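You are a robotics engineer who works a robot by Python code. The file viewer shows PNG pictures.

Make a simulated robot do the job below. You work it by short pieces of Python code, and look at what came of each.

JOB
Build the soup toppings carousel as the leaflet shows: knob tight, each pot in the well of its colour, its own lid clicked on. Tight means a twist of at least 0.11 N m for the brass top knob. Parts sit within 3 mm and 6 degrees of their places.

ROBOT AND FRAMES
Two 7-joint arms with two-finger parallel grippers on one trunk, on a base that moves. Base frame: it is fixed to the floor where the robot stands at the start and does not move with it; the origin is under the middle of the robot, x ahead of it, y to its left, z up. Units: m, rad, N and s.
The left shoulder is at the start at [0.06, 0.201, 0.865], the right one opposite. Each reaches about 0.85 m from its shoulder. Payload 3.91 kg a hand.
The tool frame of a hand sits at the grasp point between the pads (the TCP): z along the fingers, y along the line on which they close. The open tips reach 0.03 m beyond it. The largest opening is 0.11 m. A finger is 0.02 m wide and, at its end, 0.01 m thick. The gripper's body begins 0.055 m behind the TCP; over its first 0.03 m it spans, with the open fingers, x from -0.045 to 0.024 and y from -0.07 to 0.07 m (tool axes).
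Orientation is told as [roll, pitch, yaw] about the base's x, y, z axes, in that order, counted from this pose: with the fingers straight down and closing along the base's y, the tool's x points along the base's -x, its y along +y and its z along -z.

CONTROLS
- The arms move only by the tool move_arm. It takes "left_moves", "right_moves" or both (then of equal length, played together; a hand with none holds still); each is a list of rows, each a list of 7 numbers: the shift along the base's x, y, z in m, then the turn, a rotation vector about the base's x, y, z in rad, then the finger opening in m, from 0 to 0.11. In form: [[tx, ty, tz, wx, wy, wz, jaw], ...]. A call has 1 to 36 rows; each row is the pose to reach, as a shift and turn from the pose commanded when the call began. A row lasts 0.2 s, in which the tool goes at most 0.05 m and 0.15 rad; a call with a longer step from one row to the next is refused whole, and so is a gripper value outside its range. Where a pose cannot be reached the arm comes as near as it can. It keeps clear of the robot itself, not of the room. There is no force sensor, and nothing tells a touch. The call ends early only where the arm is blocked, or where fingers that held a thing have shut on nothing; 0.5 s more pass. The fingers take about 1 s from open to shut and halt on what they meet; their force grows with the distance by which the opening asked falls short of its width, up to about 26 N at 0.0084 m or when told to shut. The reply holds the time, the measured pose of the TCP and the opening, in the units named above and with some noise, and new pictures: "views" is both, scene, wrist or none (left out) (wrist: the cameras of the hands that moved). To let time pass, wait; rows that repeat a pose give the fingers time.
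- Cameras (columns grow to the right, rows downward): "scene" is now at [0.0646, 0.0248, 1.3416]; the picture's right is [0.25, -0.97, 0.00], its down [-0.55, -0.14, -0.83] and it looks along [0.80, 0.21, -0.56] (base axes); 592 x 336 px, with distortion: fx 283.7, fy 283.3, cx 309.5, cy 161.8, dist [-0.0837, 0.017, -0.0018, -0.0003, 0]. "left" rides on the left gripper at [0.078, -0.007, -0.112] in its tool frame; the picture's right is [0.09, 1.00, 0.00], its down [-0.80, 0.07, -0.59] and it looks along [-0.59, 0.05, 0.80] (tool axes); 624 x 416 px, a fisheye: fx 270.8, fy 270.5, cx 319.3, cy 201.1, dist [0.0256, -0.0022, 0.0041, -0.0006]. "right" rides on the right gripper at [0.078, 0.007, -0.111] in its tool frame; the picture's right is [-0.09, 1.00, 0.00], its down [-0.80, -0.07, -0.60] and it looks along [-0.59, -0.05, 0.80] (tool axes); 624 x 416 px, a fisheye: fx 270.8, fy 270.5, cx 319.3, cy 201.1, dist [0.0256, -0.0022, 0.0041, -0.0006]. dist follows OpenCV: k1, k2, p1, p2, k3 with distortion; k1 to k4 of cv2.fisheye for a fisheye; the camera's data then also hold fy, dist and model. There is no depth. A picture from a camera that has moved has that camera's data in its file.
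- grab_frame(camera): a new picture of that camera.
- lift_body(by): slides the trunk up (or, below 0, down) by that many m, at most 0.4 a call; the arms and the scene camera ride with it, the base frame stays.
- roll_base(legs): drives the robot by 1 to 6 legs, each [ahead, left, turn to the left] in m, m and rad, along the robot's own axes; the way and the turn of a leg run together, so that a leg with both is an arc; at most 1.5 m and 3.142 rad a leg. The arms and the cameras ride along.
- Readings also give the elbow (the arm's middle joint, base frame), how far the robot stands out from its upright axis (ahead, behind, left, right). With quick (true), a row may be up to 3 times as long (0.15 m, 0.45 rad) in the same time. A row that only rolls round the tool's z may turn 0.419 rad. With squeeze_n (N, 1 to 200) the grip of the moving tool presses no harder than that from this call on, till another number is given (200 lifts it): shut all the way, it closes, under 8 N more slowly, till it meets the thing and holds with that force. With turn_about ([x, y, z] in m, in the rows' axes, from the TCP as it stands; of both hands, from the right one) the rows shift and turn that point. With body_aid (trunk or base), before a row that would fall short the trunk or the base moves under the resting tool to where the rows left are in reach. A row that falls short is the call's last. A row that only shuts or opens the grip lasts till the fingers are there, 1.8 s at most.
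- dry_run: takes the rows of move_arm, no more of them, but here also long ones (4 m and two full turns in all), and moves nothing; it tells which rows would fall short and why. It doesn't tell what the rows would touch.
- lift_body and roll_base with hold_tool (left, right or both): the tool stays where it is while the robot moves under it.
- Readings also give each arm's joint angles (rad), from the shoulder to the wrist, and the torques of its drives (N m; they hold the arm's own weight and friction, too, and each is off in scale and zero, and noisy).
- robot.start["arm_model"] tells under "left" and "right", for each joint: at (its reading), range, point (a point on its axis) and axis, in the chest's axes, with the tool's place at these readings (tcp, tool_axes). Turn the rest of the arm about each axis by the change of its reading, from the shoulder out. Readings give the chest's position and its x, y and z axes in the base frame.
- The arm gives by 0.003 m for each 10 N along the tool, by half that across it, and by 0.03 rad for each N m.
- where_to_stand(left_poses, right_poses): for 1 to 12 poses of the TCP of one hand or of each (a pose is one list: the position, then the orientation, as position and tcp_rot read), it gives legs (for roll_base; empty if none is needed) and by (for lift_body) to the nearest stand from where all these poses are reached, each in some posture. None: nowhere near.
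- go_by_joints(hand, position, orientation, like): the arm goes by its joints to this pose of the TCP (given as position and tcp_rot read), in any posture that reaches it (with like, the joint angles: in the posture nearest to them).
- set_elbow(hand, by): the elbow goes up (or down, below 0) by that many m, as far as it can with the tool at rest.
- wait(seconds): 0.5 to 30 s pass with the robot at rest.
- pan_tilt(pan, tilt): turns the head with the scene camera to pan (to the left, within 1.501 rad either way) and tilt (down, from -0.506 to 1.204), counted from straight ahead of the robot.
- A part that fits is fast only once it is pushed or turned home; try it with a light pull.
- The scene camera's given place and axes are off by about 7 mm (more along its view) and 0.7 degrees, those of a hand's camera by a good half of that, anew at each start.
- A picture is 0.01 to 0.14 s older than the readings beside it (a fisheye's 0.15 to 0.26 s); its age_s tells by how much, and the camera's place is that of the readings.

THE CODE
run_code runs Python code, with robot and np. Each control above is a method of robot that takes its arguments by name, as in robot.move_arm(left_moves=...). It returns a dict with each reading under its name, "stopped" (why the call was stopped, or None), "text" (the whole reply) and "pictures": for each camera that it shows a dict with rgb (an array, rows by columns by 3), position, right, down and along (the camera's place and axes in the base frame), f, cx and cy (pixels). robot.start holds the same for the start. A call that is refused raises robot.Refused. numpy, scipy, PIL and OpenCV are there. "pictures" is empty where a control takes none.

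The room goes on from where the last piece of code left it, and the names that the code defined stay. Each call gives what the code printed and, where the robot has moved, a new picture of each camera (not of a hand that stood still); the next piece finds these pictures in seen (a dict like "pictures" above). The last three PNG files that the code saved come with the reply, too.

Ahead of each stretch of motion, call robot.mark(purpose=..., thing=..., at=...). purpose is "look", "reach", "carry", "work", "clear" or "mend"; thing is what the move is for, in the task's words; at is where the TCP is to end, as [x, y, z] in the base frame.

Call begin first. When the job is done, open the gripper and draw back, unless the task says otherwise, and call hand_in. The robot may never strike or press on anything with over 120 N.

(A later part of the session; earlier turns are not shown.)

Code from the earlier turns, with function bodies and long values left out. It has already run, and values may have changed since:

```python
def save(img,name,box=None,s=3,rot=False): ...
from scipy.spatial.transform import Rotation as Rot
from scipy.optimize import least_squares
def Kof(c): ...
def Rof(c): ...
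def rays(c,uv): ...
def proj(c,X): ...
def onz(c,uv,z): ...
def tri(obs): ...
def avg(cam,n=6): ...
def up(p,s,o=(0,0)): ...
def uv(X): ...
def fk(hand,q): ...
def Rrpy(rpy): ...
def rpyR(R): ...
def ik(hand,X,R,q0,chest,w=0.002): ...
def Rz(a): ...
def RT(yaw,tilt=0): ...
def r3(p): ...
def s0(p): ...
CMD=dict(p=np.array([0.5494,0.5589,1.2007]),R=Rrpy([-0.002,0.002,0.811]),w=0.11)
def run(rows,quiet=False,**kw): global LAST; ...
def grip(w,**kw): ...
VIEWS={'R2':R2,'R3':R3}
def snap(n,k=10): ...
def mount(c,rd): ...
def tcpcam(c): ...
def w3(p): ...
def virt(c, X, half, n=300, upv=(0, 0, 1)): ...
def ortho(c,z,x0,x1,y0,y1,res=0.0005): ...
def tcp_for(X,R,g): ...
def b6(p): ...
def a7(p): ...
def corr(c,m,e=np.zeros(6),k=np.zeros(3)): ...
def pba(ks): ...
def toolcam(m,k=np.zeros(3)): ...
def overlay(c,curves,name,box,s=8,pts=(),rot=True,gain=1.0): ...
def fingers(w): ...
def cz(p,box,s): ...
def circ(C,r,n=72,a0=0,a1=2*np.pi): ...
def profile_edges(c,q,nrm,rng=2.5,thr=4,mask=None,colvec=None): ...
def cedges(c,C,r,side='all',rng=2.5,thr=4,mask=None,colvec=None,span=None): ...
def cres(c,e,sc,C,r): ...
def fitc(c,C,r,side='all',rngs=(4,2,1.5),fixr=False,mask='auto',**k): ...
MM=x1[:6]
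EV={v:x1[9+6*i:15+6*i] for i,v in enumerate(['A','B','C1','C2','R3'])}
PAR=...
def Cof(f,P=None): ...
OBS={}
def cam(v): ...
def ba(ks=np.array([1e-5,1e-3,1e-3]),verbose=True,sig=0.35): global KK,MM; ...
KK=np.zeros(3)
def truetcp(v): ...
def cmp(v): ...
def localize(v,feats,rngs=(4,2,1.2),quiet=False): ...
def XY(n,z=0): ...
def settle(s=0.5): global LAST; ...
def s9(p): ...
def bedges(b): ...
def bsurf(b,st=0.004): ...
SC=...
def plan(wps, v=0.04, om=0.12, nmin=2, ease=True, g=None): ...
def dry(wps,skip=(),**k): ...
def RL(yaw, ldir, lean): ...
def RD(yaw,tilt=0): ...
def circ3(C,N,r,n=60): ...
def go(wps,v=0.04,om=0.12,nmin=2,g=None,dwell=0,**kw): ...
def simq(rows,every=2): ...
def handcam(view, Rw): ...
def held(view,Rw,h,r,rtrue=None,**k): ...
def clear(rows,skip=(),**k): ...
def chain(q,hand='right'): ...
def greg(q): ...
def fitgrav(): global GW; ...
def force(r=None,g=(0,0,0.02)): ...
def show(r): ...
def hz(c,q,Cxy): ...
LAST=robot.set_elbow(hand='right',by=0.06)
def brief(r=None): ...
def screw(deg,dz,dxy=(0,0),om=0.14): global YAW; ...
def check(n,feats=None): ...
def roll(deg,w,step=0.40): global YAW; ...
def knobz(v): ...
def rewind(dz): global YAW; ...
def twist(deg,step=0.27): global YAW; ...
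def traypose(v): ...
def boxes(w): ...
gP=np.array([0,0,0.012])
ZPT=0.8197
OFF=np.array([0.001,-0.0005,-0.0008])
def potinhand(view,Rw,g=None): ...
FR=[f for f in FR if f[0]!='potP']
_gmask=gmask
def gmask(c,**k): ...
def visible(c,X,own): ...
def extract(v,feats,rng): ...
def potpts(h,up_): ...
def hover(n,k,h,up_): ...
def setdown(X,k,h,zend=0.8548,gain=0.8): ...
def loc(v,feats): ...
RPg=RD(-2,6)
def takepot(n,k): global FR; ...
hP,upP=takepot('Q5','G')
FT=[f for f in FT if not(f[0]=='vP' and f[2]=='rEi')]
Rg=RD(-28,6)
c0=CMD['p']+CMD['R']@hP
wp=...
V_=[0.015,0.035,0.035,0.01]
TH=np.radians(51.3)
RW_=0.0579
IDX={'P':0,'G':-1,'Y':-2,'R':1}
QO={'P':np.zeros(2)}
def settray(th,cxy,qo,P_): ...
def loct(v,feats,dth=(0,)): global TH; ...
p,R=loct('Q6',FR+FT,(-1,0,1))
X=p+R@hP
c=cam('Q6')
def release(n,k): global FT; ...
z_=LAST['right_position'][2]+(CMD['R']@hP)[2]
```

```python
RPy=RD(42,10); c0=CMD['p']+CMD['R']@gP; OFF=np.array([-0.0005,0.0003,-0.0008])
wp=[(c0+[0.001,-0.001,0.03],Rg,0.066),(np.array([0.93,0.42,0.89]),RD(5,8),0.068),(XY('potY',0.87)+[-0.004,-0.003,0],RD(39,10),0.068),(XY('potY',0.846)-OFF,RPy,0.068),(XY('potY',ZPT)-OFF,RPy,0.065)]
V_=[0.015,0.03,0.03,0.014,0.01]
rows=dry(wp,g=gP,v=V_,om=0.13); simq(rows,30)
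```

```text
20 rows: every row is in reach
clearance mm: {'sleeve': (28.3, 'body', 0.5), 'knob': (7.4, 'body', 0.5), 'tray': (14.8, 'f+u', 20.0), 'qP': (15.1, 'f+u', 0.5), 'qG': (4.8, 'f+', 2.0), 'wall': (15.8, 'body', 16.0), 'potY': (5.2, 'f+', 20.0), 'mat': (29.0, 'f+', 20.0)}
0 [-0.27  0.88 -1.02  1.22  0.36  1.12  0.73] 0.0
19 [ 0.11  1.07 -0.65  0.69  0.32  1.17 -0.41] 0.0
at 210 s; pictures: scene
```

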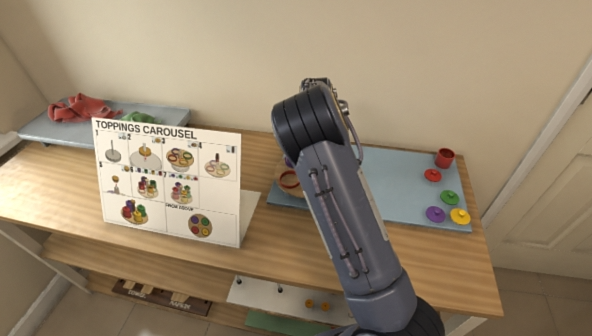

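```python
robot.mark(purpose='reach',thing='yellow pot',at=tcp_for(XY('potY',ZPT),RPy,gP).tolist())
run(rows)
hP,upP=takepot('Q8','Y')
def clearheld(rows,h,up_,r,dep,skip=()):
    best={}; Q=np.vstack([np.r_[np.zeros(7)],rows]); pts=np.vstack([circ3(h-d_*up_,up_,r_,40) for d_ in np.linspace(0,dep,5) for r_ in (r,r/2)])
    for t in np.arange(1,len(rows)*3+1)/3:
        i=min(int(t),len(rows)-1); e=Q[i]+(Q[i+1]-Q[i])*(t-i); X=CMD['p']+e[:3]+pts@(Rot.from_rotvec(e[3:6]).as_matrix()@CMD['R']).T
        for n,(x,y,rr,z0,z1) in SC.items():
            a_=np.hypot(X[:,0]-x,X[:,1]-y)-rr; b_=np.maximum(X[:,2]-z1,z0-X[:,2]); d=(np.hypot(np.maximum(a_,0),np.maximum(b_,0))+np.minimum(np.maximum(a_,b_),0)).min()
            if n not in skip and d<best.get(n,(0.03,))[0]: best[n]=(d,t)
    print('held part clearance mm:',{n:(round(float(d)*1000,1),round(float(t),1)) for n,(d,t) in best.items()})
Ry=RD(48,10); c0=CMD['p']+CMD['R']@hP
wp=[(c0+[0,0,0.025],RPy,None),(np.array([0.965,0.40,0.90]),RPy,None),(np.array([0.90,0.325,0.905]),RD(45,10),None),(XY('vY',0.888)+[0.008,-0.025,0],Ry,None),(XY('vY',0.874)-OFF,Ry,None)]
V_=[0.015,0.03,0.033,0.03,0.011]
rows=dry(wp+[(XY('vY',0.8555),Ry,None)],g=hP,v=V_+[.01]); clearheld(rows,hP,upP,.027,.048,('tray',))
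```

```text
stop None | t 214.6 | cmd [0.977  0.4525 0.8323] [-0.    -0.175  0.733] 
   pos [0.9764, 0.4512, 0.8323] [0.0, -0.172, 0.729] w 0.0653 
   q [0.11, 1.054, -0.648, 0.712, 0.312, 1.164, -0.408] tq [-5.52, -17.96, -0.73, -6.37, -0.04, -0.11, 0.0] elbow [0.6618, 0.3218, 1.1107]
   force on hand ~ [-0.3 -0.3  0.6]
t 216.1 cmd z 0.8323 read-cmd [-0.7 -1.1  0.2] rot err [-3.  3. -4.] F [ 0.  -0.3  0.3] q7 -0.407 tq7 -0.03 w 0.053
Q8 fit 153 of 219 e [ 0.1  0.1 -1.4  2.3 -2.7 -4.2]
Q8 true-cmd [ 0.3 -1.1 -0.8] [-1.3 -2.2 -8.1] true-read [ 1.  0. -1.] true-cam [ 0.6 -0.  -1.1]
[ 0.0008 -0.001   0.8197] 0.0236 0.07814475019265725 in tool [-0.0003  0.0002  0.012 ]
18 rows: every row is in reach
clearance mm: {'wall': (15.8, 'body', 0.5), 'qP': (29.6, 'body', 0.5), 'tray': (16.5, 'f+', 18.0), 'qG': (24.1, 'f-', 15.0), 'knob': (22.7, 'back', 18.0)}
held part clearance mm: {'qG': (15.0, 10.3), 'hub': (16.5, 15.0), 'sleeve': (18.1, 15.0), 'knob': (24.7, 14.0), 'washer': (9.3, 18.0), 'marble': (15.0, 18.0)}
at 216 s; pictures: scene, right, b.png
```

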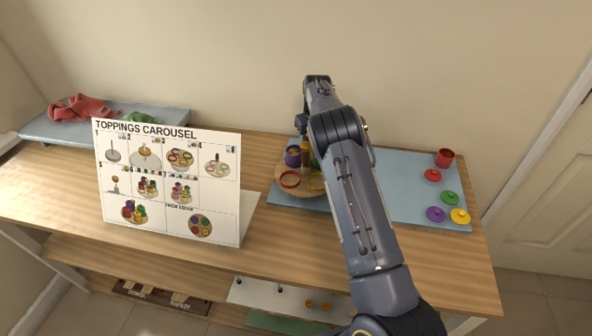

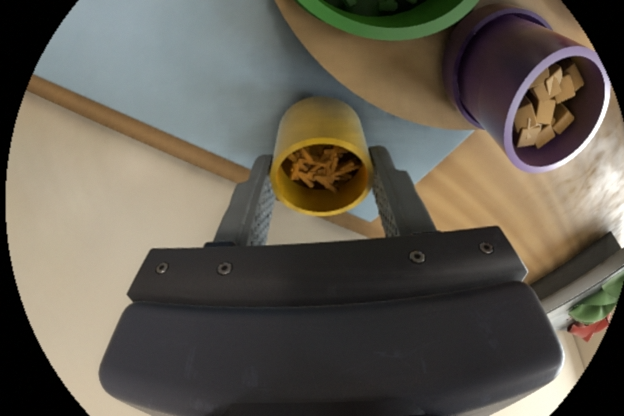

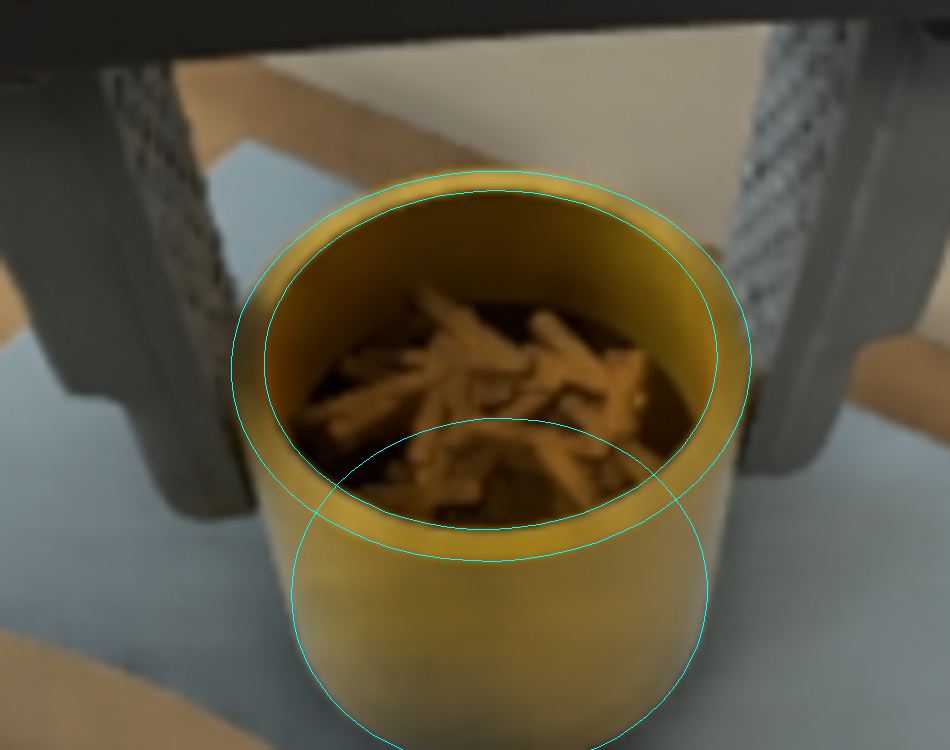

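```python
def hover(n,k,h,up_):
    c=snap(n); c['hold']=[potpts(h,up_)]; p,R=loct(n,FR+FT,(-1,0,1)); c=cam(n)
    f=fitc(c,p+R@h,0.0235,rngs=(3,2,1.5),mask=_gmask(c))
    print('slip',((R.T@(f['C']-p)-h)*1000).round(1),'r',round(f['r'],4),'rim-well',((f['C']-XY('v'+k))*1000).round(1))
    overlay(c,[proj(c,circ(*Cof(o[0]))) for o in c['obs'] if o[0][1]!='zE3']+[proj(c,circ(f['C']-[0,0,.0462],.0269))],'a.png',(150,40,520,255),4.5); return f['C']
robot.mark(purpose='carry',thing='yellow pot to the yellow well',at=tcp_for(XY('vY',0.8556),Ry,hP).tolist())
go(wp,g=hP,v=V_)
X=hover('Q9','Y',hP,upP)
```

```text
stop None | t 219.6 | cmd [0.8037 0.3882 0.8866] [ 0.    -0.175  0.838] 
   pos [0.8023, 0.3858, 0.8854] [0.003, -0.173, 0.836] w 0.053 
   q [-0.302, 0.489, -0.737, 1.653, 0.082, 0.829, -0.429] tq [-3.08, -9.01, 0.12, -5.98, -0.02, 0.03, 0.02] elbow [0.546, 0.2459, 1.2592]
   force on hand ~ [ 0.3 -0.1 -0.9]
Q9 fit 84 of 150 e [ 1.1 -1.8  0.8 -1.5 -0.2 -0.8] tray 52.03 [0.8398 0.4366] {'P': [-0.0, -0.0], 'G': [0.1, -0.2]}
Q9 true-cmd [ 0.5 -2.7  0.1] [ 0.3  4.5 -4.3] true-read [ 1.9 -0.2  1.2] true-cam [ 1.1 -2.   0.8]
slip [ 0.  0. -0.] r 0.0236 rim-well [  1.3  -3.5 874.9]
at 220 s; pictures: scene, right, a.png
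```

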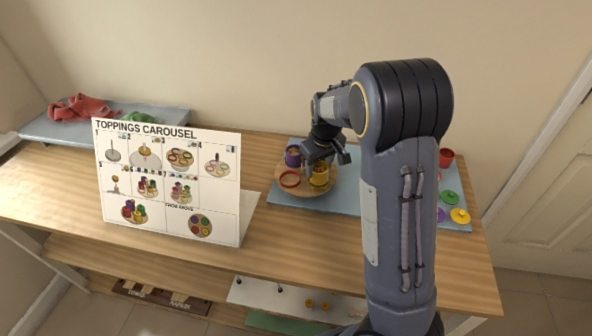

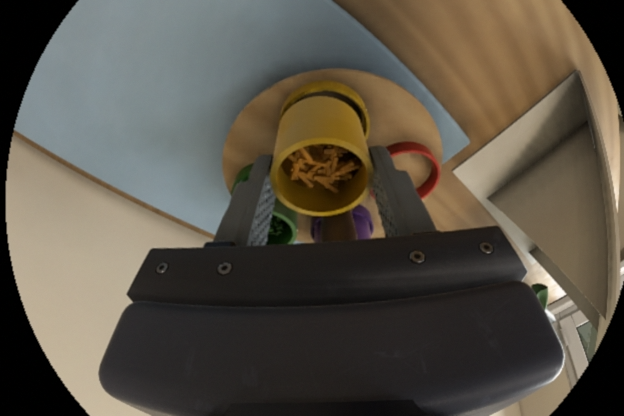

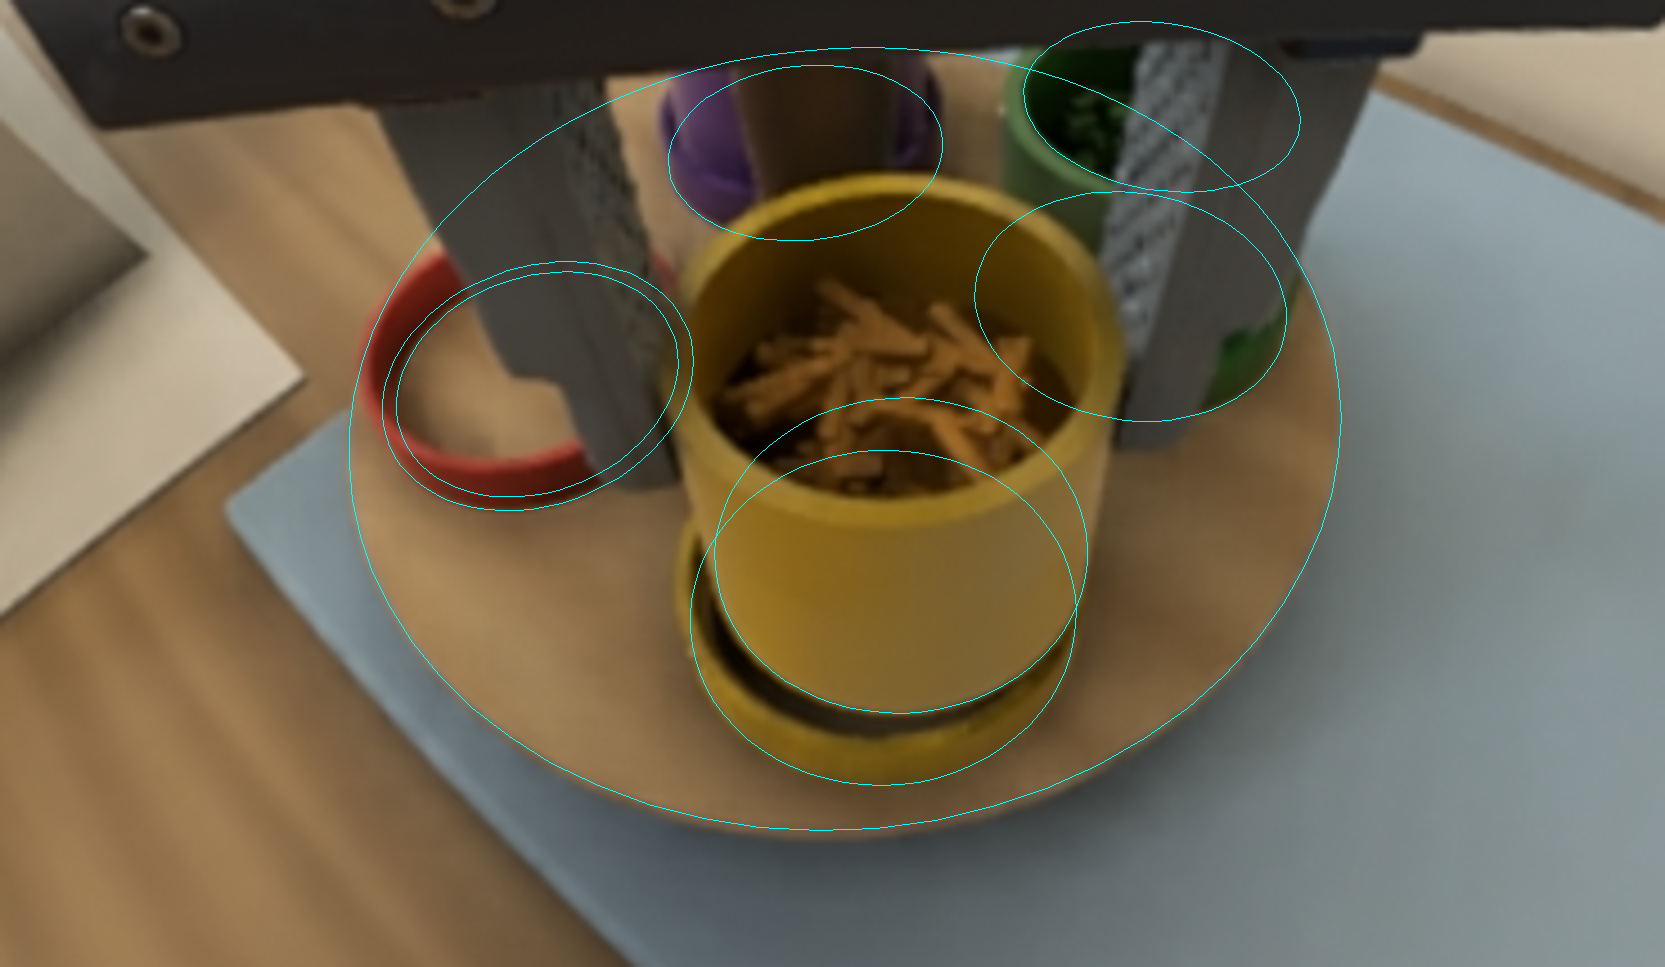

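```python
d=(XY('vY')-X)*[.6,.6,0]
go([(CMD['p']+d+[0,0,-0.004],None,None)],nmin=2,quiet=True); brief()
X=hover('Q10','Y',hP,upP)
```

```text
t 220.3 cmd z 0.8826 read-cmd [ 0.4 -0.8  0.1] rot err [-0.  2. -2.] F [-0.2 -0.3 -0.8] q7 -0.429 tq7 0.02 w 0.053
Q10 fit 83 of 150 e [ 0.4 -0.2  1.3 -0.1  0.4 -0.2] tray 52.04 [0.8397 0.4366] {'P': [-0.0, -0.0], 'G': [0.2, -0.3]}
Q10 true-cmd [ 0.5 -1.4  1.1] [-0.3  3.8 -3.2] true-read [ 0.2 -0.6  1. ] true-cam [ 0.4 -0.2  1.3]
slip [ 0.  0. -0.] r 0.0236 rim-well [  0.7  -0.2 871.9]
at 220 s; pictures: scene, right, a.png
```

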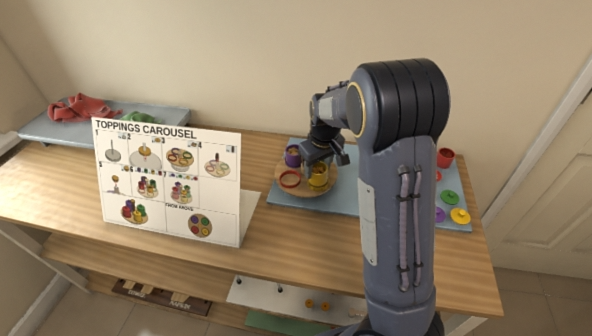

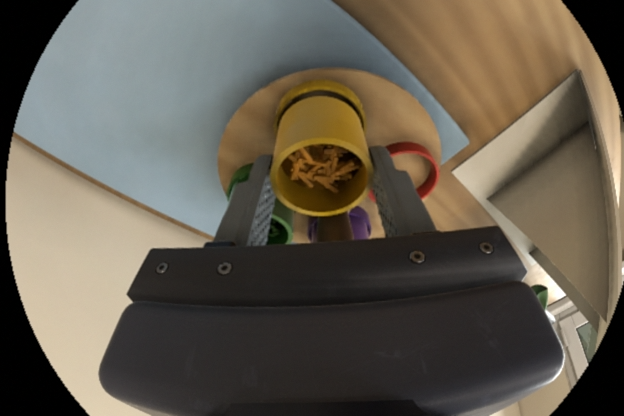

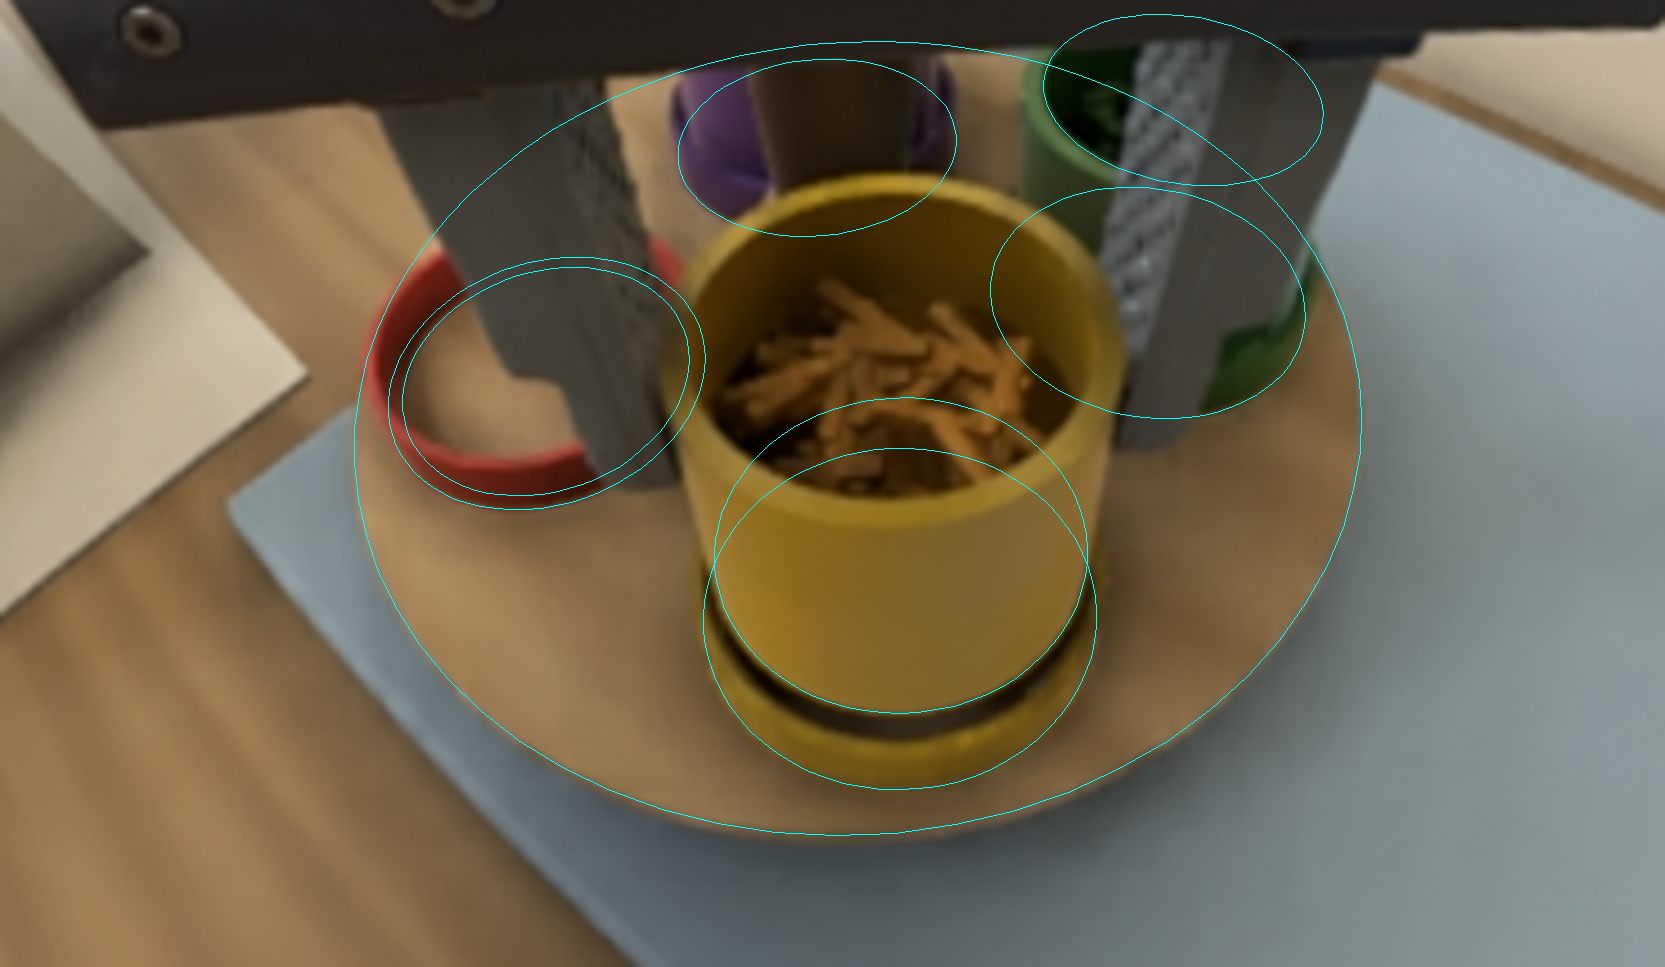

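```python
X[2]=0.870; setdown(X,'Y',hP,gain=0.5)
z_=LAST['right_position'][2]+(CMD['R']@hP)[2]; print('rim z',z_)
if z_<0.858 and force()[2]<8: release('Q11','Y')
RPr=RD(-8,10); c0=CMD['p']+CMD['R']@gP; OFF=np.array([-0.001,0,-0.0008])
wp=[(c0+[0,0,0.03],Ry,0.066),(np.array([0.815,0.33,0.895]),RD(40,10),0.068),(XY('potR',0.865)+[-0.012,0.018,0],RD(-5,10),0.07),(XY('potR',0.846)-OFF,RPr,0.07),(XY('potR',ZPT)-OFF,RPr,0.065)]
V_=[0.015,0.03,0.038,0.016,0.01]
rows=dry(wp,g=gP,v=V_,om=0.13)
```

```text
clearance mm: {'qG': (24.1, 'f-', 0.5), 'tray': (16.6, 'f+', 6.0), 'knob': (22.4, 'back', 6.0)}
t 221.6 cmd z 0.8674 read-cmd [-0.8 -0.9  0.2] rot err [ 0.  2. -4.] F [-0.9 -0.5  2.1] q7 -0.44 tq7 0.06 w 0.053
rim z 0.8558231194718382
t 222.6 cmd z 0.8674 read-cmd [ 0.2 -1.1 -0.1] rot err [ 0.  2. -4.] F [ 0.1 -0.2  0.1] q7 -0.44 tq7 0.01 w 0.0651
Q11 fit 197 of 269 e [-0.3  0.3  0.   0.4  0.1  0.2] tray 51.41 [0.8398 0.4366] {'P': [-0.0, -0.0], 'G': [-0.0, -0.0], 'Y': [0.3, 0.6]}
Q11 true-cmd [ 0.1 -1.  -1. ] [ 0.7  3.  -3.3] true-read [-0.1  0.1 -0.9] true-cam [-0.4  0.4  0. ]
20 rows: every row is in reach
clearance mm: {'knob': (25.4, 'back', 0.5), 'tray': (19.8, 'f+', 0.5), 'qY': (5.5, 'f+', 0.5), 'qG': (21.9, 'f-', 1.5), 'potR': (5.5, 'f+', 20.0), 'wall': (22.4, 'back', 17.0), 'mat': (29.0, 'f+', 20.0)}
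at 223 s; pictures: scene, right, a.png
```

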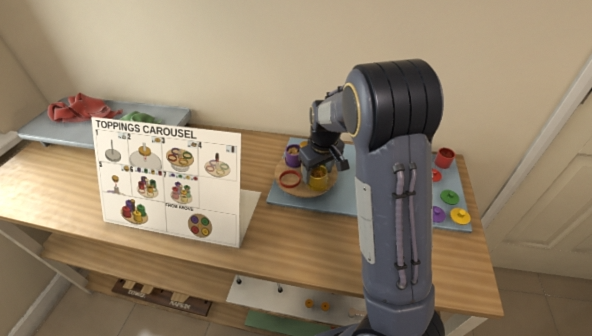

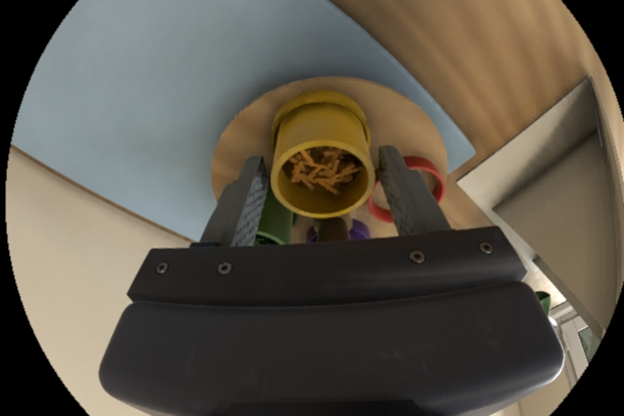

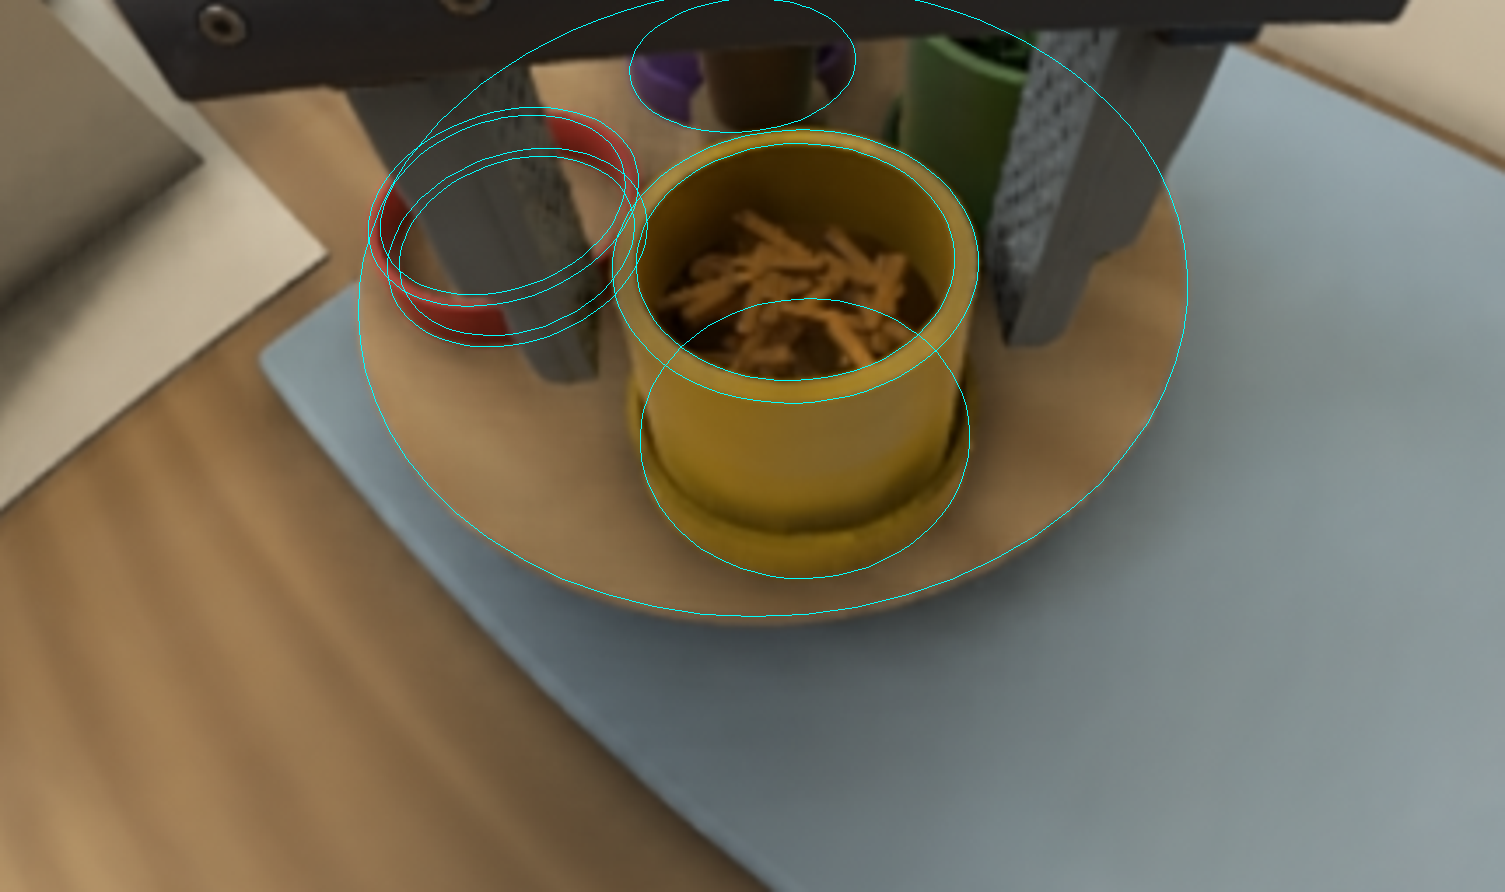

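```python
robot.mark(purpose='reach',thing='red pot',at=tcp_for(XY('potR',ZPT),RPr,gP).tolist())
run(rows)
hP,upP=takepot('Q12','R')
Rr=RD(-8,10); c0=CMD['p']+CMD['R']@hP; OFF=np.array([0.0003,-0.0007,-0.0008])
wp=[(c0+[-0.002,0.002,0.025],RPr,None),(np.array([0.90,0.20,0.90]),RPr,None),(np.array([0.765,0.385,0.925]),Rr,None),(XY('vR',0.915)+[-0.008,-0.004,0],Rr,None),(XY('vR',0.895)-OFF,Rr,None),(XY('vR',0.873)-OFF,Rr,None)]
V_=[0.015,0.036,0.036,0.03,0.014,0.01]
rows=dry(wp+[(XY('vR',0.8555),Rr,None)],g=hP,v=V_+[.01]); clearheld(rows,hP,upP,.027,.048,('tray',))
```

```text
stop None | t 227.6 | cmd [1.0158 0.0169 0.8323] [ 0.    -0.175 -0.14 ] 
   pos [1.0157, 0.017, 0.8323] [0.001, -0.169, -0.142] w 0.0659 
   q [0.74, 0.876, -0.789, 0.752, 0.524, 1.175, -0.309] tq [-3.16, -18.65, -2.27, -5.35, -0.16, -0.1, 0.02] elbow [0.7071, 0.1487, 1.1073]
   force on hand ~ [0.  0.4 0.4]
t 229.1 cmd z 0.8323 read-cmd [-0.4 -1.  -0.1] rot err [ 5.  1. -2.] F [-0.5  0.3  1.1] q7 -0.316 tq7 0.0 w 0.0529
Q12 fit 49 of 51 e [-0.8  0.5 -0.8  0.3  0.5  0.1]
Q12 true-cmd [-1.8 -0.2 -0.2] [ 5.4 -0.5 -1. ] true-read [-1.4  0.8 -0.1] true-cam [-0.8  0.5 -0.9]
[0.0005 0.0002 0.8197] 0.0236 0.10827269400782316 in tool [-0.0011  0.0005  0.0128]
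25 rows: every row is in reach
clearance mm: {'wall': (22.4, 'back', 0.5), 'leaflet': (10.5, 'body', 20.0), 'knob': (21.3, 'back', 25.0), 'sleeve': (26.3, 'f-', 25.0), 'qY': (14.1, 'f-u', 25.0), 'tray': (17.1, 'f+', 25.0), 'hub': (24.8, 'f-', 25.0)}
held part clearance mm: {'lidR': (24.3, 1.7), 'lkR': (22.7, 4.7), 'qY': (17.7, 17.3), 'sleeve': (19.5, 25.0), 'knob': (16.4, 20.0), 'hub': (17.9, 25.0), 'qP': (27.9, 25.0), 'washer': (10.3, 25.0), 'marble': (15.0, 25.0)}
at 229 s; pictures: scene, right, b.png
```

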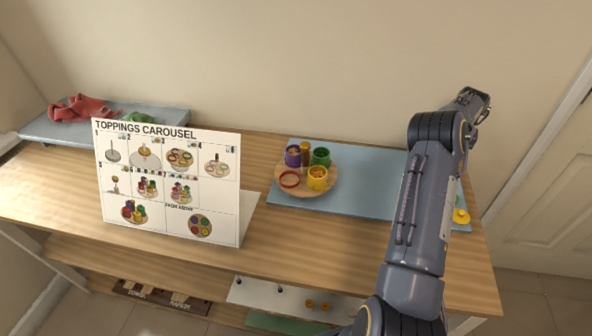

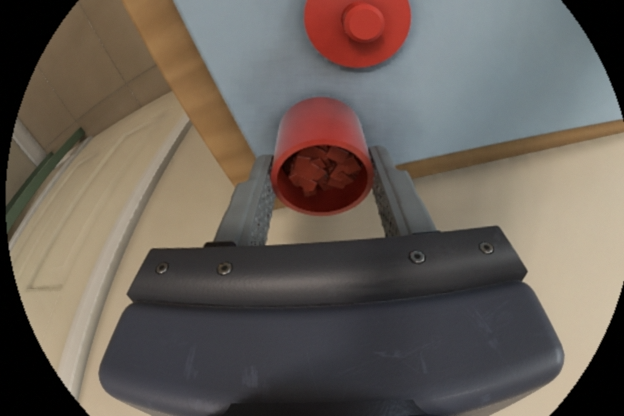

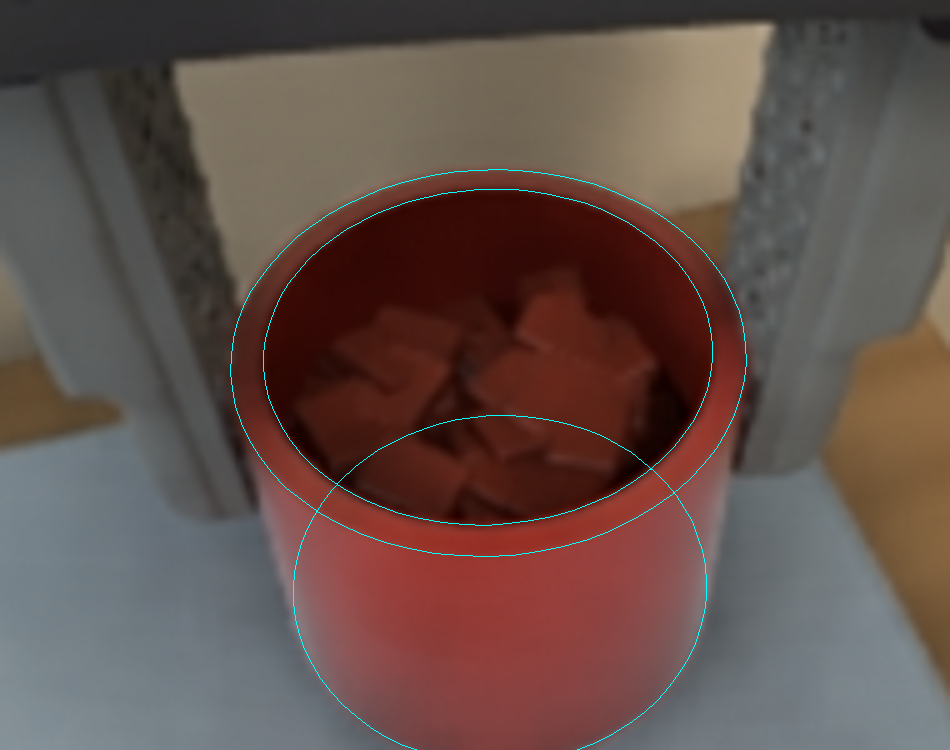

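```python
robot.mark(purpose='carry',thing='red pot to the red well',at=tcp_for(XY('vR',0.8556),Rr,hP).tolist())
go(wp,g=hP,v=V_)
X=hover('Q13','R',hP,upP)
```

```text
stop None | t 234.6 | cmd [0.7908 0.4734 0.8862] [ 0.    -0.175 -0.14 ] 
   pos [0.7901, 0.4736, 0.8838] [0.0, -0.171, -0.142] w 0.0528 
   q [-0.616, 0.84, -1.056, 1.47, 0.298, 0.967, 0.614] tq [-4.27, -10.99, -2.23, -5.78, -0.15, -0.15, -0.06] elbow [0.4967, 0.3617, 1.225]
   force on hand ~ [-0.5 -0.5  0.2]
Q13 fit 233 of 293 e [-0.5  1.   0.4 -2.5 -1.2  1. ] tray 51.5 [0.84   0.4362] {'P': [0.5, 0.3], 'G': [-0.0, -0.0], 'Y': [0.2, 0.5]}
Q13 true-cmd [-1.3  1.  -0.1] [-0.9 -0.8 -2.4] true-read [-0.5  0.8  2.3] true-cam [-0.4  0.8  0.6]
slip [ 0. -0. -0.] r 0.0236 rim-well [ -1.8   2.  873.7]
at 235 s; pictures: scene, right, a.png
```

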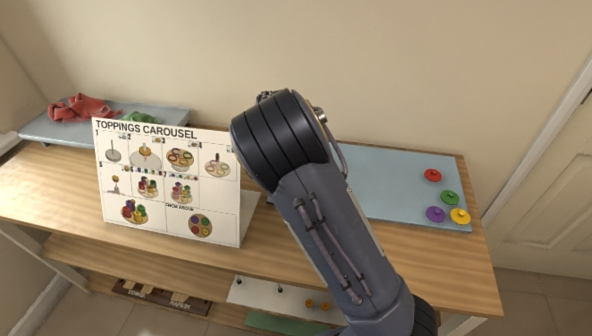

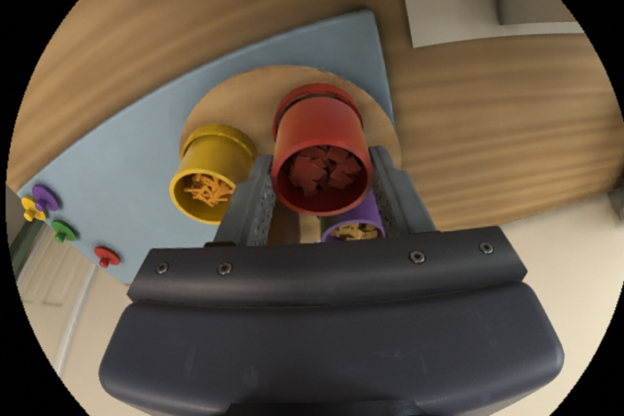

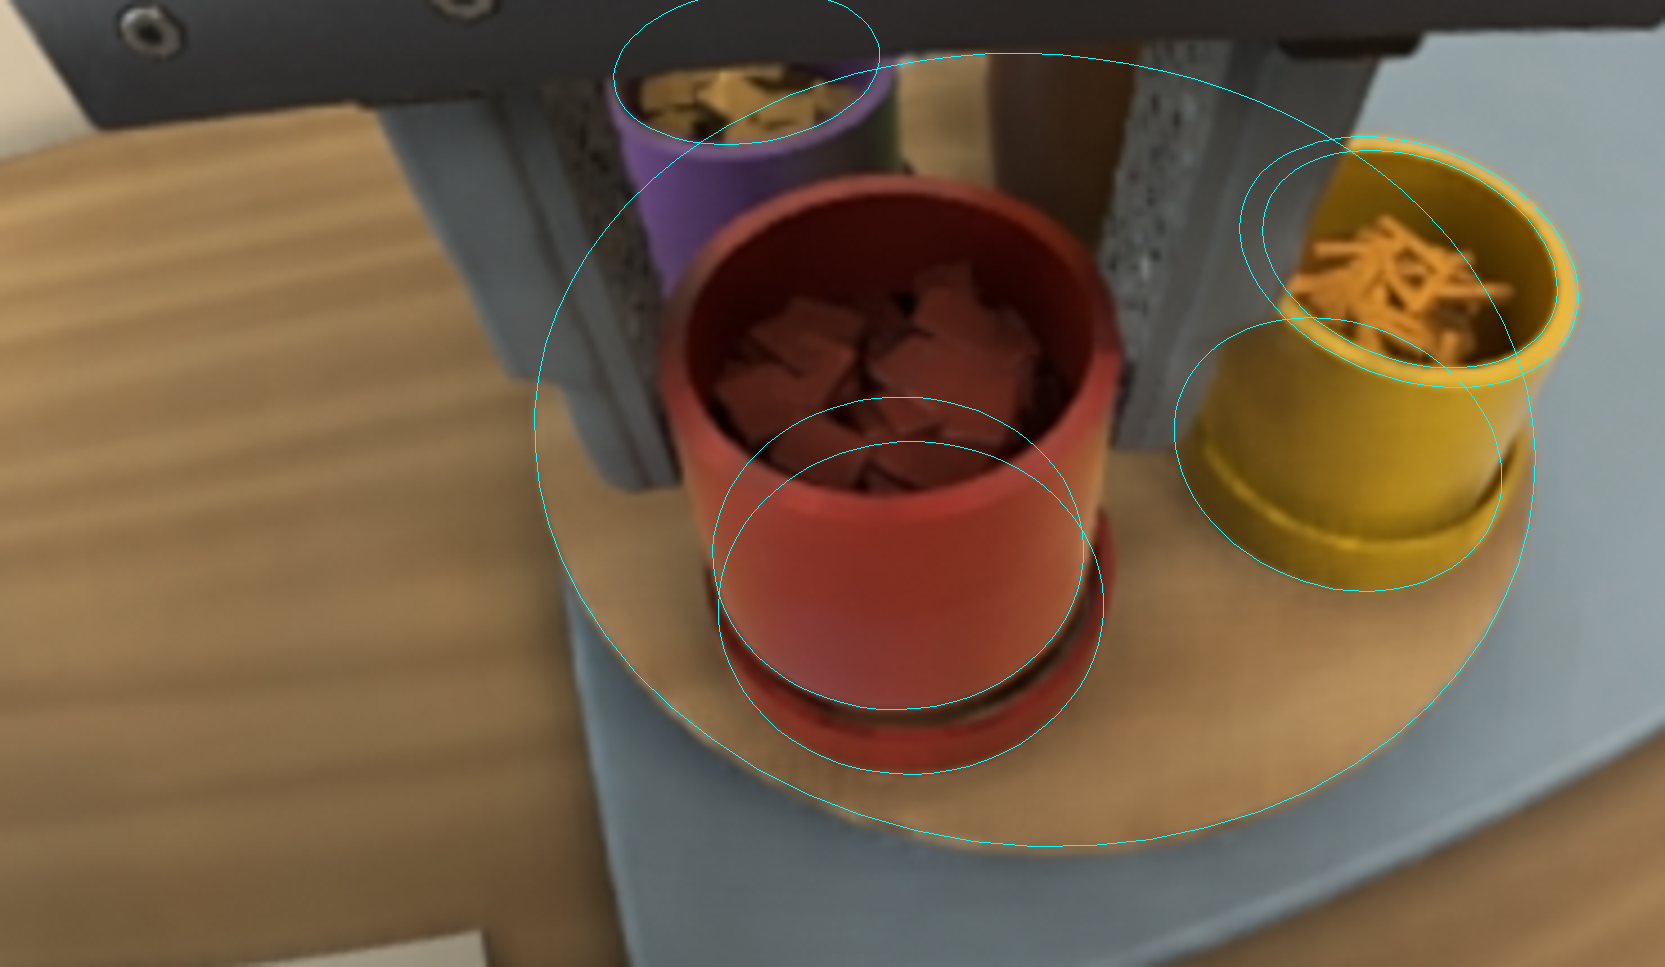

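```python
setdown(X,'R',hP,gain=0.85)
z_=LAST['right_position'][2]+(CMD['R']@hP)[2]; print('rim z',z_)
if z_<0.858 and force()[2]<8: release('Q14','R')
```

```text
clearance mm: {'leaflet': (10.9, 'body', 0.5), 'sleeve': (25.0, 'f-', 2.0), 'knob': (20.5, 'back', 6.0), 'qY': (13.2, 'f-u', 6.0), 'hub': (23.5, 'f-', 6.0), 'tray': (16.6, 'f+', 6.0)}
t 236.1 cmd z 0.8673 read-cmd [-0.9  0.1  1.3] rot err [ 4. -3. -3.] F [0.4 1.  2. ] q7 0.602 tq7 0.04 w 0.0528
rim z 0.8561771055554713
t 237.3 cmd z 0.8673 read-cmd [-1.2  0.2 -1.5] rot err [ 2. -3. -3.] F [ 0.4  0.4 -0.7] q7 0.602 tq7 0.0 w 0.065
Q14 fit 322 of 402 e [ 0.7 -0.7 -0.4 -2.5 -1.8  0.1] tray 51.56 [0.84   0.4363] {'P': [-0.0, 0.0], 'G': [0.0, 0.0], 'Y': [0.1, 0.5], 'R': [0.6, 0.1]}
Q14 true-cmd [-0.1  0.4 -1.7] [-0.2 -4.2 -2.2] true-read [ 1.1  0.2 -0.2] true-cam [ 0.9 -0.9 -0.2]
at 237 s; pictures: scene, right, a.png
```

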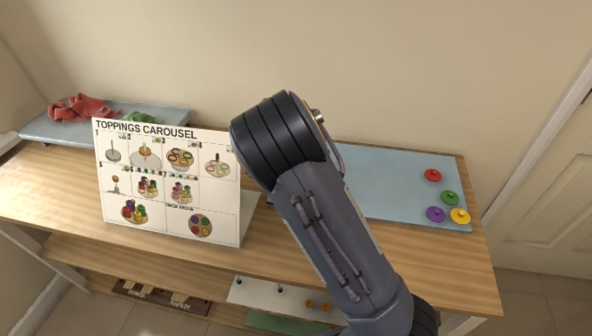

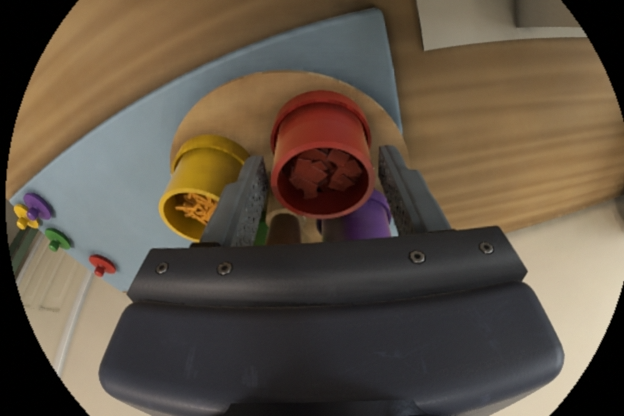

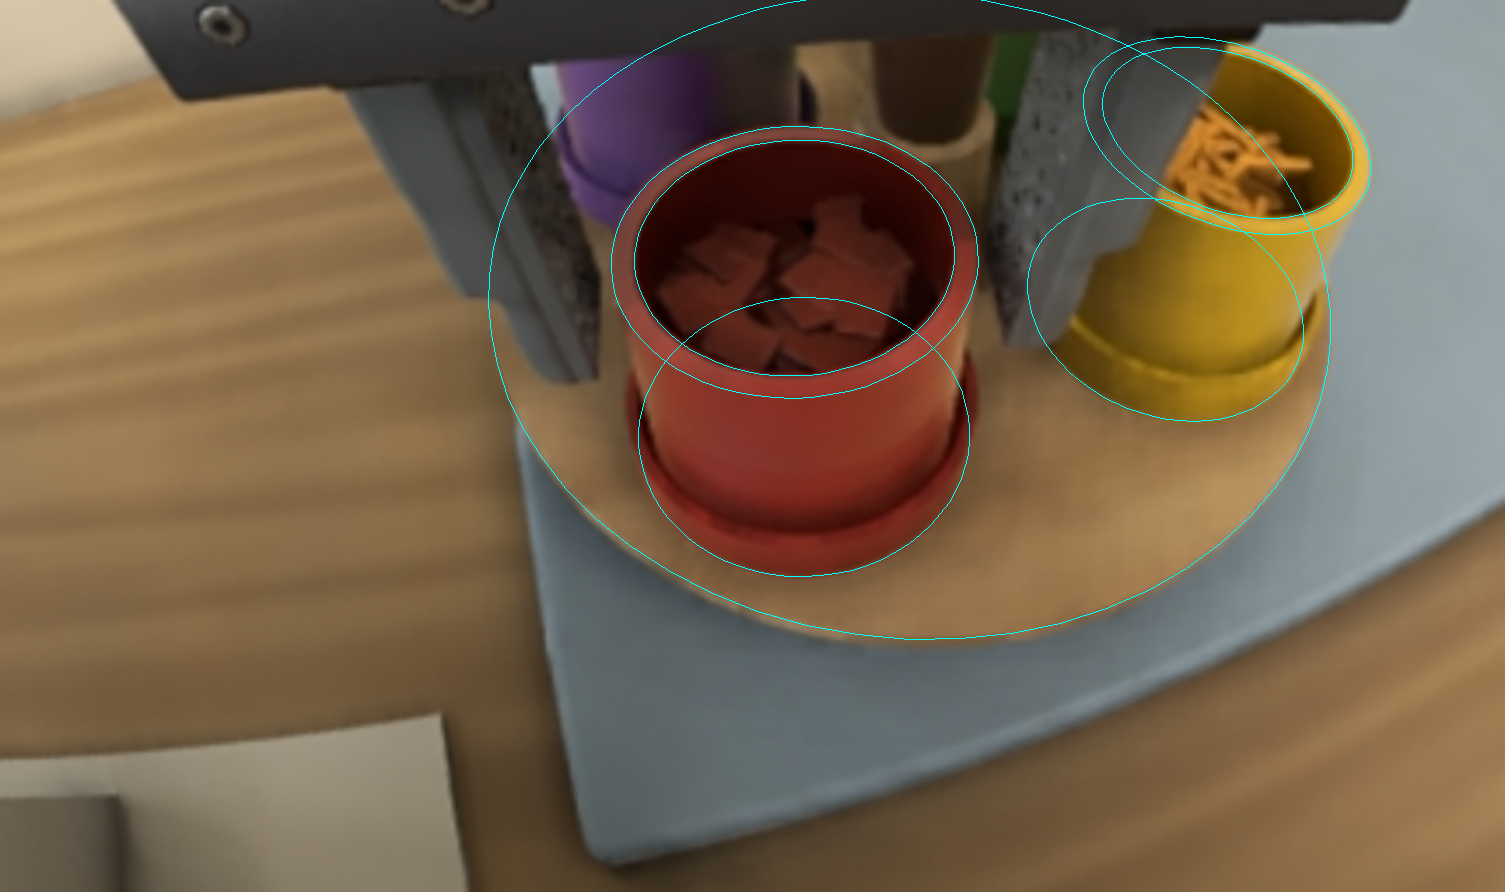

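```python
gL=np.array([0,0,0.0345]); ZL=0.7805   # tool point at the height of the lid's rim
RLp=RD(-10); c0=CMD['p']+CMD['R']@gL; OFF=np.array([0.0,-0.0003,-0.0005])
wp=[(c0+[0,0,0.03],Rr,0.065),(np.array([0.785,0.42,0.885]),RD(-8,8),0.055),(np.array([0.78,0.30,0.88]),RD(-9,4),0.04),(XY('lidP',0.825)+[0,0.015,0],RLp,0.034),(XY('lidP',0.803)-OFF,RLp,0.034),(XY('lidP',ZL)-OFF,RLp,0.03)]
V_=[0.015,0.028,0.038,0.038,0.016,0.008]
robot.mark(purpose='reach',thing='purple lid',at=tcp_for(XY('lidP',ZL),RLp,gL).tolist())
rows=dry(wp,g=gL,v=V_)
```

```text
20 rows: every row is in reach
clearance mm: {'leaflet': (12.4, 'body', 0.5), 'knob': (23.1, 'body', 0.5), 'tray': (19.3, 'f+', 0.5), 'qR': (4.3, 'f+', 0.5), 'hub': (23.9, 'f-', 0.5), 'sleeve': (25.1, 'f-', 0.5), 'qY': (9.1, 'f-', 0.5), 'lkP': (6.6, 'f-', 20.0), 'lidP': (3.0, 'f+', 20.0), 'lidY': (14.5, 'f-', 20.0), 'mat': (13.5, 'f+', 20.0), 'lkY': (29.7, 'f-u', 20.0)}
at 237 s; pictures: scene
```

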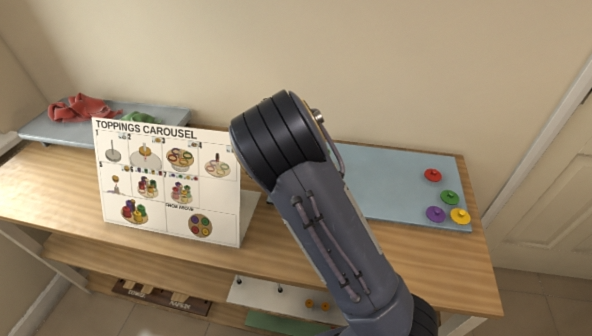

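```python
run(rows)
def lidpts(h): return np.vstack([circ3(h,[0,0,1],0.029,24),circ3(h+[0,0,0.005],[0,0,1],0.029,24),circ3(h-[0,0,0.02],[0,0,1],0.01,12)])
def lidfit(n,C):
    c=cam(n); return fitc(c,C,0.027,rngs=(4,2,1.5),mask=_gmask(c))
def takelid(n,k):
    global FR
    run([[0,0,0,0,0,0,0.02],[0,0,0,0,0,0,0.0]],quiet=True); brief()
    c=snap(n); FR=[f for f in FR if f[0]!='lid'+k]; SC.pop('lid'+k); SC.pop('lk'+k); c['hold']=[lidpts(gL)]
    try: p,R=loc(n,FR+FT)
    except Exception as ex: print('no landmarks'); EV[n]=np.zeros(6); p,R=truetcp(n)
    f=lidfit(n,p+R@gL); cc=cam(n); C=cc['position']+(f['C']-cc['position'])*0.0271/f['r']; C2=cc['position']+(f['C']-cc['position'])*(ZL-cc['position'][2])/(f['C'][2]-cc['position'][2])
    print('by size',R.T@(C-p),'by height',R.T@(C2-p),f['rms']); h=R.T@((C+C2)/2-p)
    overlay(cc,[proj(cc,circ(f['C'],f['r']))],'b.png',(230,90,420,250),5); return h
hL=takelid('U1','P')
c0=CMD['p']+CMD['R']@hL; OFF=np.array([0.0003,0.0005,-0.0008]); ZS=0.8595
wp=[(c0+[0,0,0.025],RLp,None),(np.array([0.87,0.22,0.885]),RLp,None),(np.array([0.915,0.42,0.895]),RLp,None),(XY('qP',0.89)+[0.008,-0.002,0],RLp,None),(XY('qP',0.874)-OFF,RLp,None)]
V_=[0.015,0.037,0.037,0.028,0.009]
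rows=dry(wp+[(XY('qP',0.853),RLp,None)],g=hL,v=V_+[.01]); clearheld(rows,hL,np.array([0,0,-1.]),.027,.009,('qP',))
```

```text
stop None | t 241.8 | cmd [0.7956 0.0517 0.8155] [ 0.     0.    -0.175] 
   pos [0.7968, 0.0499, 0.8151] [0.002, -0.001, -0.17] w 0.0308 
   q [0.311, 0.456, -0.997, 1.749, 0.349, 0.82, -0.41] tq [-2.09, -9.72, -1.68, -4.43, -0.18, 0.17, 0.02] elbow [0.6044, 0.1743, 1.2343]
   force on hand ~ [ 0.2 -0.  -1.3]
t 242.9 cmd z 0.8155 read-cmd [ 1.3 -1.  -0.4] rot err [0. 1. 3.] F [-0.2  0.  -0.1] q7 -0.407 tq7 -0.02 w 0.017
U1 fit 53 of 65 e [ 0.   1.5 -2.   1.8  0.4  0.5]
U1 true-cmd [ 0.   1.  -0.1] [1.3 2.8 2.7] true-read [-1.2  2.   0.3] true-cam [ 0.   1.7 -2.1]
by size [0.0005 0.0004 0.0345] by height [0.0003 0.0004 0.0349] 0.5055862221339851
22 rows: every row is in reach
clearance mm: {'mat': (15.9, 'f+', 0.5), 'lidY': (21.2, 'f-', 0.5), 'knob': (15.3, 'f-u', 19.0), 'sleeve': (18.9, 'f-u', 19.5), 'qP': (1.2, 'f+', 22.0), 'leaflet': (29.6, 'cam', 21.0)}
held part clearance mm: {'lidY': (14.6, 0.3), 'qG': (27.8, 19.7), 'knob': (19.8, 16.7), 'sleeve': (18.2, 19.0), 'qR': (27.1, 20.0), 'hub': (18.5, 22.0), 'tray': (25.0, 22.0)}
at 243 s; pictures: scene, right, b.png
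```

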